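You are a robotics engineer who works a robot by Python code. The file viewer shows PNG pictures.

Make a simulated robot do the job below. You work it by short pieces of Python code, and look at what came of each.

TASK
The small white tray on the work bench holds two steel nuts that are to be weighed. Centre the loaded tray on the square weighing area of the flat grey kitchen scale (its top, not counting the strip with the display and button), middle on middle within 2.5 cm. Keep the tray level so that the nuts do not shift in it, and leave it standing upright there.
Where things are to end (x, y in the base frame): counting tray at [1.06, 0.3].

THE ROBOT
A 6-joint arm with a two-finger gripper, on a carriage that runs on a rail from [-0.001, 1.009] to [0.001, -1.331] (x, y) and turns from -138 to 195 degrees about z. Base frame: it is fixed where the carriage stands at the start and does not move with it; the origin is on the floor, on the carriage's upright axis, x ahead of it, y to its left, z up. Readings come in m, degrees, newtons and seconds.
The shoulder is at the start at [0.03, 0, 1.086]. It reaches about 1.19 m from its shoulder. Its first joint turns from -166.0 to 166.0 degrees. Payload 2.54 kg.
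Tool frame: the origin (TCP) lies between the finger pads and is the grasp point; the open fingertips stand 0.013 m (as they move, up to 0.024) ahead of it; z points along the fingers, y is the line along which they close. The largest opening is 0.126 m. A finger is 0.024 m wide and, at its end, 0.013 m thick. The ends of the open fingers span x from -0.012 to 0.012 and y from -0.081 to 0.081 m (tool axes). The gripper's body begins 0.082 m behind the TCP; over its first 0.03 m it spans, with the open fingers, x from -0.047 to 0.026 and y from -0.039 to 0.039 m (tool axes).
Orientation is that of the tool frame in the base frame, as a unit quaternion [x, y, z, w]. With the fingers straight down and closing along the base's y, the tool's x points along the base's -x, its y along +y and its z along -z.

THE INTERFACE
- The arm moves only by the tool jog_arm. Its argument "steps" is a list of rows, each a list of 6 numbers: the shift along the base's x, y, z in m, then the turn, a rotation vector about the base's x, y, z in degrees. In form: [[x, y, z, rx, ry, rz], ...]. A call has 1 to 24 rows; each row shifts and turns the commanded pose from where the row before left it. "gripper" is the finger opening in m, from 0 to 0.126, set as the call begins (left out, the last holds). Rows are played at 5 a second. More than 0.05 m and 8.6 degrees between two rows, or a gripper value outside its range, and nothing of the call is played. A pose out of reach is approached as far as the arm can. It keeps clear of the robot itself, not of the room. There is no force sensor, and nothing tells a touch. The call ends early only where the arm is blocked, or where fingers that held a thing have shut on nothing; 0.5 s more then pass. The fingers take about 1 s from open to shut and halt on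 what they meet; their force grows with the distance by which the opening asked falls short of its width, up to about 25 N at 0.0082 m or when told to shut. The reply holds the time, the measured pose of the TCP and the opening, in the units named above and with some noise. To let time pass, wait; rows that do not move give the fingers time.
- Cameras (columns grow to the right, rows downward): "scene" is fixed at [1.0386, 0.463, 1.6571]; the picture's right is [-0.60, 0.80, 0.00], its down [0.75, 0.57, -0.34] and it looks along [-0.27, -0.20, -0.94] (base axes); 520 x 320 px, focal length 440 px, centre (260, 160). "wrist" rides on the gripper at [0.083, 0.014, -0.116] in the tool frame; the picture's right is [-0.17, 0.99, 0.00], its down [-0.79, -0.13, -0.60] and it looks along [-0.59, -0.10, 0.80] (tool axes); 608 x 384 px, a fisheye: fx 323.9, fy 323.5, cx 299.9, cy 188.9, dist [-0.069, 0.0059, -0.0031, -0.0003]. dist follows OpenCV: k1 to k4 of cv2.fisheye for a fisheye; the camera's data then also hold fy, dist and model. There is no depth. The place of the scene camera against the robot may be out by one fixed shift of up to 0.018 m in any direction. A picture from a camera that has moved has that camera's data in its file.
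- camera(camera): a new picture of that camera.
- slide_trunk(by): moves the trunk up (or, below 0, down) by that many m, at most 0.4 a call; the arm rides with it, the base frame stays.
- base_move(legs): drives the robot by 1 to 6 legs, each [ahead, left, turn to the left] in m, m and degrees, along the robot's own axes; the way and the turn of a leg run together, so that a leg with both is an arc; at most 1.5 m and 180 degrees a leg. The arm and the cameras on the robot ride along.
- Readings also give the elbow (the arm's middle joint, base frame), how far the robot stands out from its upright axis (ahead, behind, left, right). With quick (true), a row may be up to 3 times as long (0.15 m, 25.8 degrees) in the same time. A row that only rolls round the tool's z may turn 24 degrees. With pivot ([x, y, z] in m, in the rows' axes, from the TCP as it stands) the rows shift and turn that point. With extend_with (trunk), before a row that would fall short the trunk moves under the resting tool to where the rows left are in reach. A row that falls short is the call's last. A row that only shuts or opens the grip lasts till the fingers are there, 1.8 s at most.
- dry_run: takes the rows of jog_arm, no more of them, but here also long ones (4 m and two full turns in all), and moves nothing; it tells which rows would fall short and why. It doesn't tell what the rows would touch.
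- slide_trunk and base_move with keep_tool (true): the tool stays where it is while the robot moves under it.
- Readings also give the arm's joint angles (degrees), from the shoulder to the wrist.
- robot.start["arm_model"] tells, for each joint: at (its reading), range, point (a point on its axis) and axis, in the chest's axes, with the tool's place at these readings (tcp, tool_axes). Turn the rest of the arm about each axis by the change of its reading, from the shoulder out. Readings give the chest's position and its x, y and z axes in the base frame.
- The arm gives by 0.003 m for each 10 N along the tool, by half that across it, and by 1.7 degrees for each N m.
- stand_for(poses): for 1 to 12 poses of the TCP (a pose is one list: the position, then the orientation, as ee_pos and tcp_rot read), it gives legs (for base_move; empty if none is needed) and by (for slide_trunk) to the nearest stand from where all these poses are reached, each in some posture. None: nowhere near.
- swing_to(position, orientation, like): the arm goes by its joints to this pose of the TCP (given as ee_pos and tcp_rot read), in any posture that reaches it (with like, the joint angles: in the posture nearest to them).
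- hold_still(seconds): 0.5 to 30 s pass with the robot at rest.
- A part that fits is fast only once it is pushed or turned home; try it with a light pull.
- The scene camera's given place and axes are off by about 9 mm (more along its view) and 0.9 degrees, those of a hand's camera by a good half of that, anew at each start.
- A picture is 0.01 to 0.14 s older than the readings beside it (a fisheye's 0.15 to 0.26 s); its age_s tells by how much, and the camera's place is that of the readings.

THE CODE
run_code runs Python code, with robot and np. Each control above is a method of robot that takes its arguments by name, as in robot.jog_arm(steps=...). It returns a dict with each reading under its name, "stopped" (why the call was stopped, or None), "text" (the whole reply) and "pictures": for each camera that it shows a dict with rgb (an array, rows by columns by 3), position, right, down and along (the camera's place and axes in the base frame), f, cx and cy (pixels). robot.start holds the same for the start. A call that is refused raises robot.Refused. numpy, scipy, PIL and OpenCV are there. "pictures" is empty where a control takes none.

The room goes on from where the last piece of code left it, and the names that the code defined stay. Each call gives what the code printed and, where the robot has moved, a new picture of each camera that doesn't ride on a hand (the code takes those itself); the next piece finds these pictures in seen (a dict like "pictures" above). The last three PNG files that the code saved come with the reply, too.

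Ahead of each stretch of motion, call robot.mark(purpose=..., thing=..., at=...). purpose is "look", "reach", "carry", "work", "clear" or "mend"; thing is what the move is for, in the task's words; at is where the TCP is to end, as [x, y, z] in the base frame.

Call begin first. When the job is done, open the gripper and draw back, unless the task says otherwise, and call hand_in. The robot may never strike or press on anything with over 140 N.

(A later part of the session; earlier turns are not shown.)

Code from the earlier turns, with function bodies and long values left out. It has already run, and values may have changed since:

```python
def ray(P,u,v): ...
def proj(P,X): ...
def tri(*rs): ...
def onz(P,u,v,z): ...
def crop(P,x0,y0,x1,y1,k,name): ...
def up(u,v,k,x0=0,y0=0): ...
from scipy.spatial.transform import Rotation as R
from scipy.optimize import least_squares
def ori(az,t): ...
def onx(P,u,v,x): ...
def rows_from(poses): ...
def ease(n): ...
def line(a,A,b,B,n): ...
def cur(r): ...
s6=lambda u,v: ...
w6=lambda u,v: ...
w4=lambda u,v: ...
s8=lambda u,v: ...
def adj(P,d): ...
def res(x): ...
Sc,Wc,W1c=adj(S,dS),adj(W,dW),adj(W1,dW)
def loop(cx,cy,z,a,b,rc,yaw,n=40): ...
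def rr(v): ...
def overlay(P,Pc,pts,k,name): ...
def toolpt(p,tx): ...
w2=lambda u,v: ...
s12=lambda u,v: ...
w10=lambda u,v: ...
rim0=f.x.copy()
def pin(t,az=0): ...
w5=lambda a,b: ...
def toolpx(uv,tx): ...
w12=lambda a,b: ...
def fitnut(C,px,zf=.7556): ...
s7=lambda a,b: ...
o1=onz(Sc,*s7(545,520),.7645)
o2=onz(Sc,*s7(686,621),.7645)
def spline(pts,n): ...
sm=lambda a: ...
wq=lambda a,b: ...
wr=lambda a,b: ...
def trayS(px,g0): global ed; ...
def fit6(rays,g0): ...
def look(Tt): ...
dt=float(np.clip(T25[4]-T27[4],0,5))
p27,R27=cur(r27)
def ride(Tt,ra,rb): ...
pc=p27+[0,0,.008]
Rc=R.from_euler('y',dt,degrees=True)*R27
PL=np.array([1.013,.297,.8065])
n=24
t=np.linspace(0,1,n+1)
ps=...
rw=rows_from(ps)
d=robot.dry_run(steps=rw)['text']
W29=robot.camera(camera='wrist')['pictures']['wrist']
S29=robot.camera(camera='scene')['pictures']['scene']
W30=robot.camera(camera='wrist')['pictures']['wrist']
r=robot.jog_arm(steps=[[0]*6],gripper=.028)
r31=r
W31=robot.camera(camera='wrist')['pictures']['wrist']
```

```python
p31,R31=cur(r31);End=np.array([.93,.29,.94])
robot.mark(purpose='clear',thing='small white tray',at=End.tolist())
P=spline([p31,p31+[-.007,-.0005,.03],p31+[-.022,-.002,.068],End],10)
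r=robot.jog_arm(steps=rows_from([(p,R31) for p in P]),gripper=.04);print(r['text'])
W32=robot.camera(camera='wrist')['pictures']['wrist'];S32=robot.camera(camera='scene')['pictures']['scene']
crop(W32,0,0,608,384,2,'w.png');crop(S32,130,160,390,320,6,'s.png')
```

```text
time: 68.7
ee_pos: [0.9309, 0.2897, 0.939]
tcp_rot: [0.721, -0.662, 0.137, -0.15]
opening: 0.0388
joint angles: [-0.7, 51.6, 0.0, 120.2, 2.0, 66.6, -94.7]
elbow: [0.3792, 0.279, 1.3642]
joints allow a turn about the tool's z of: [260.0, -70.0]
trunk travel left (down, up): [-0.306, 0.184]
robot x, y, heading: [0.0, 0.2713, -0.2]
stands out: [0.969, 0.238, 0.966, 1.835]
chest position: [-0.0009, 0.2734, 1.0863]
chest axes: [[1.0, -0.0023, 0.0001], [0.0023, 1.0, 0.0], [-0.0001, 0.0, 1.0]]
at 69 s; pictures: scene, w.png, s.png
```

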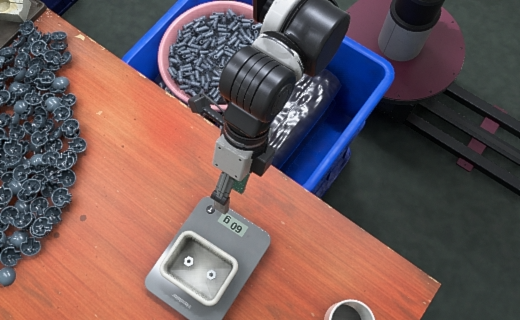

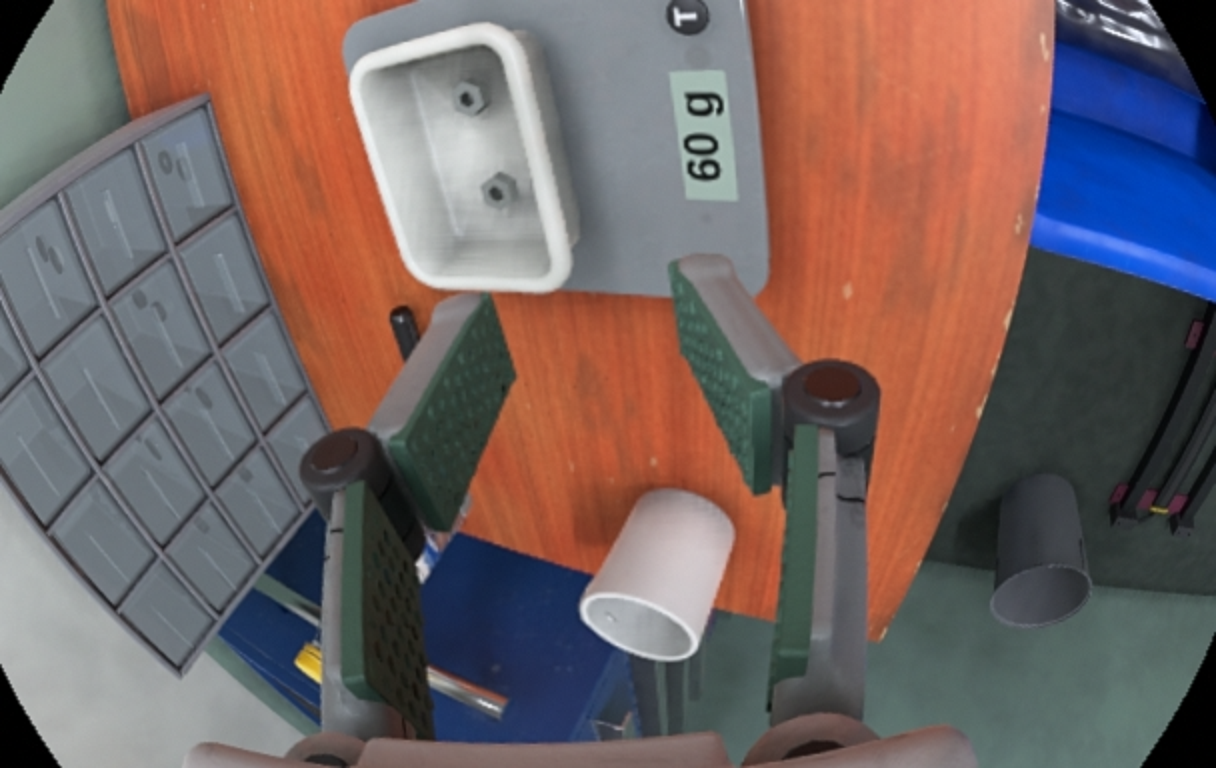

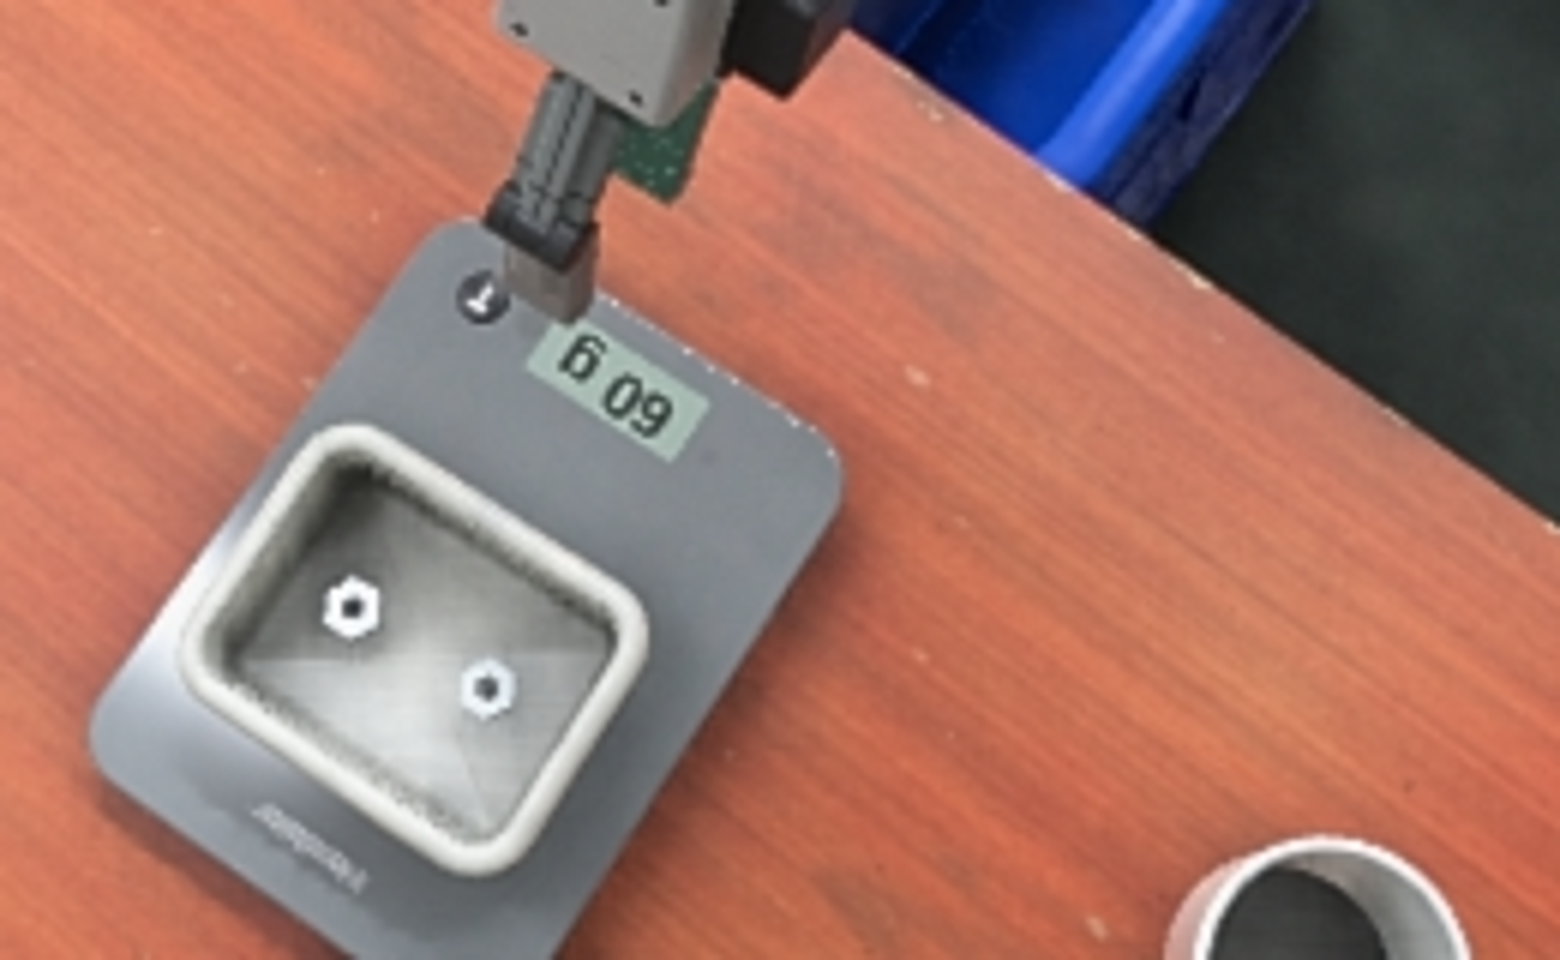

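```python
ed=[ray(Sc,*s6(*p)) for p in [(181,648),(225,562),(290,466),(355,423),(450,470),(580,555),(650,635),(605,730),(545,828),(475,878),(360,815),(240,730)]]
g=least_squares(lambda v:rr(np.r_[v[0],v[1],rim0[2]+.0186,rim0[3:6],v[2],rim0[7]]),[1.065,.3,.08],x_scale=[.001,.001,.02]).x
print('tray',g.round(4),'off square middle',np.linalg.norm(g[:2]-[1.070,.3025]).round(4),'off given place',np.linalg.norm(g[:2]-[1.06,.3]).round(4))
for p,o in (((352,607),o1),((488,688),o2)):
    rel=R.from_euler('z',-g[2]).apply(np.r_[onz(Sc,*s6(*p),.7831)[:2]-g[:2],0])[:2];print('nut off first place',(rel-(o[:2]-rim0[:2])).round(4))
```

```text
tray [1.0661 0.3003 0.0853] off square middle 0.0045 off given place 0.0061
nut off first place [ 0.0012 -0.0028]
nut off first place [-0.0012 -0.0013]
at 69 s; pictures: none, as the robot has not moved
```

Request:
hand_in()

```text
Handed in.
```

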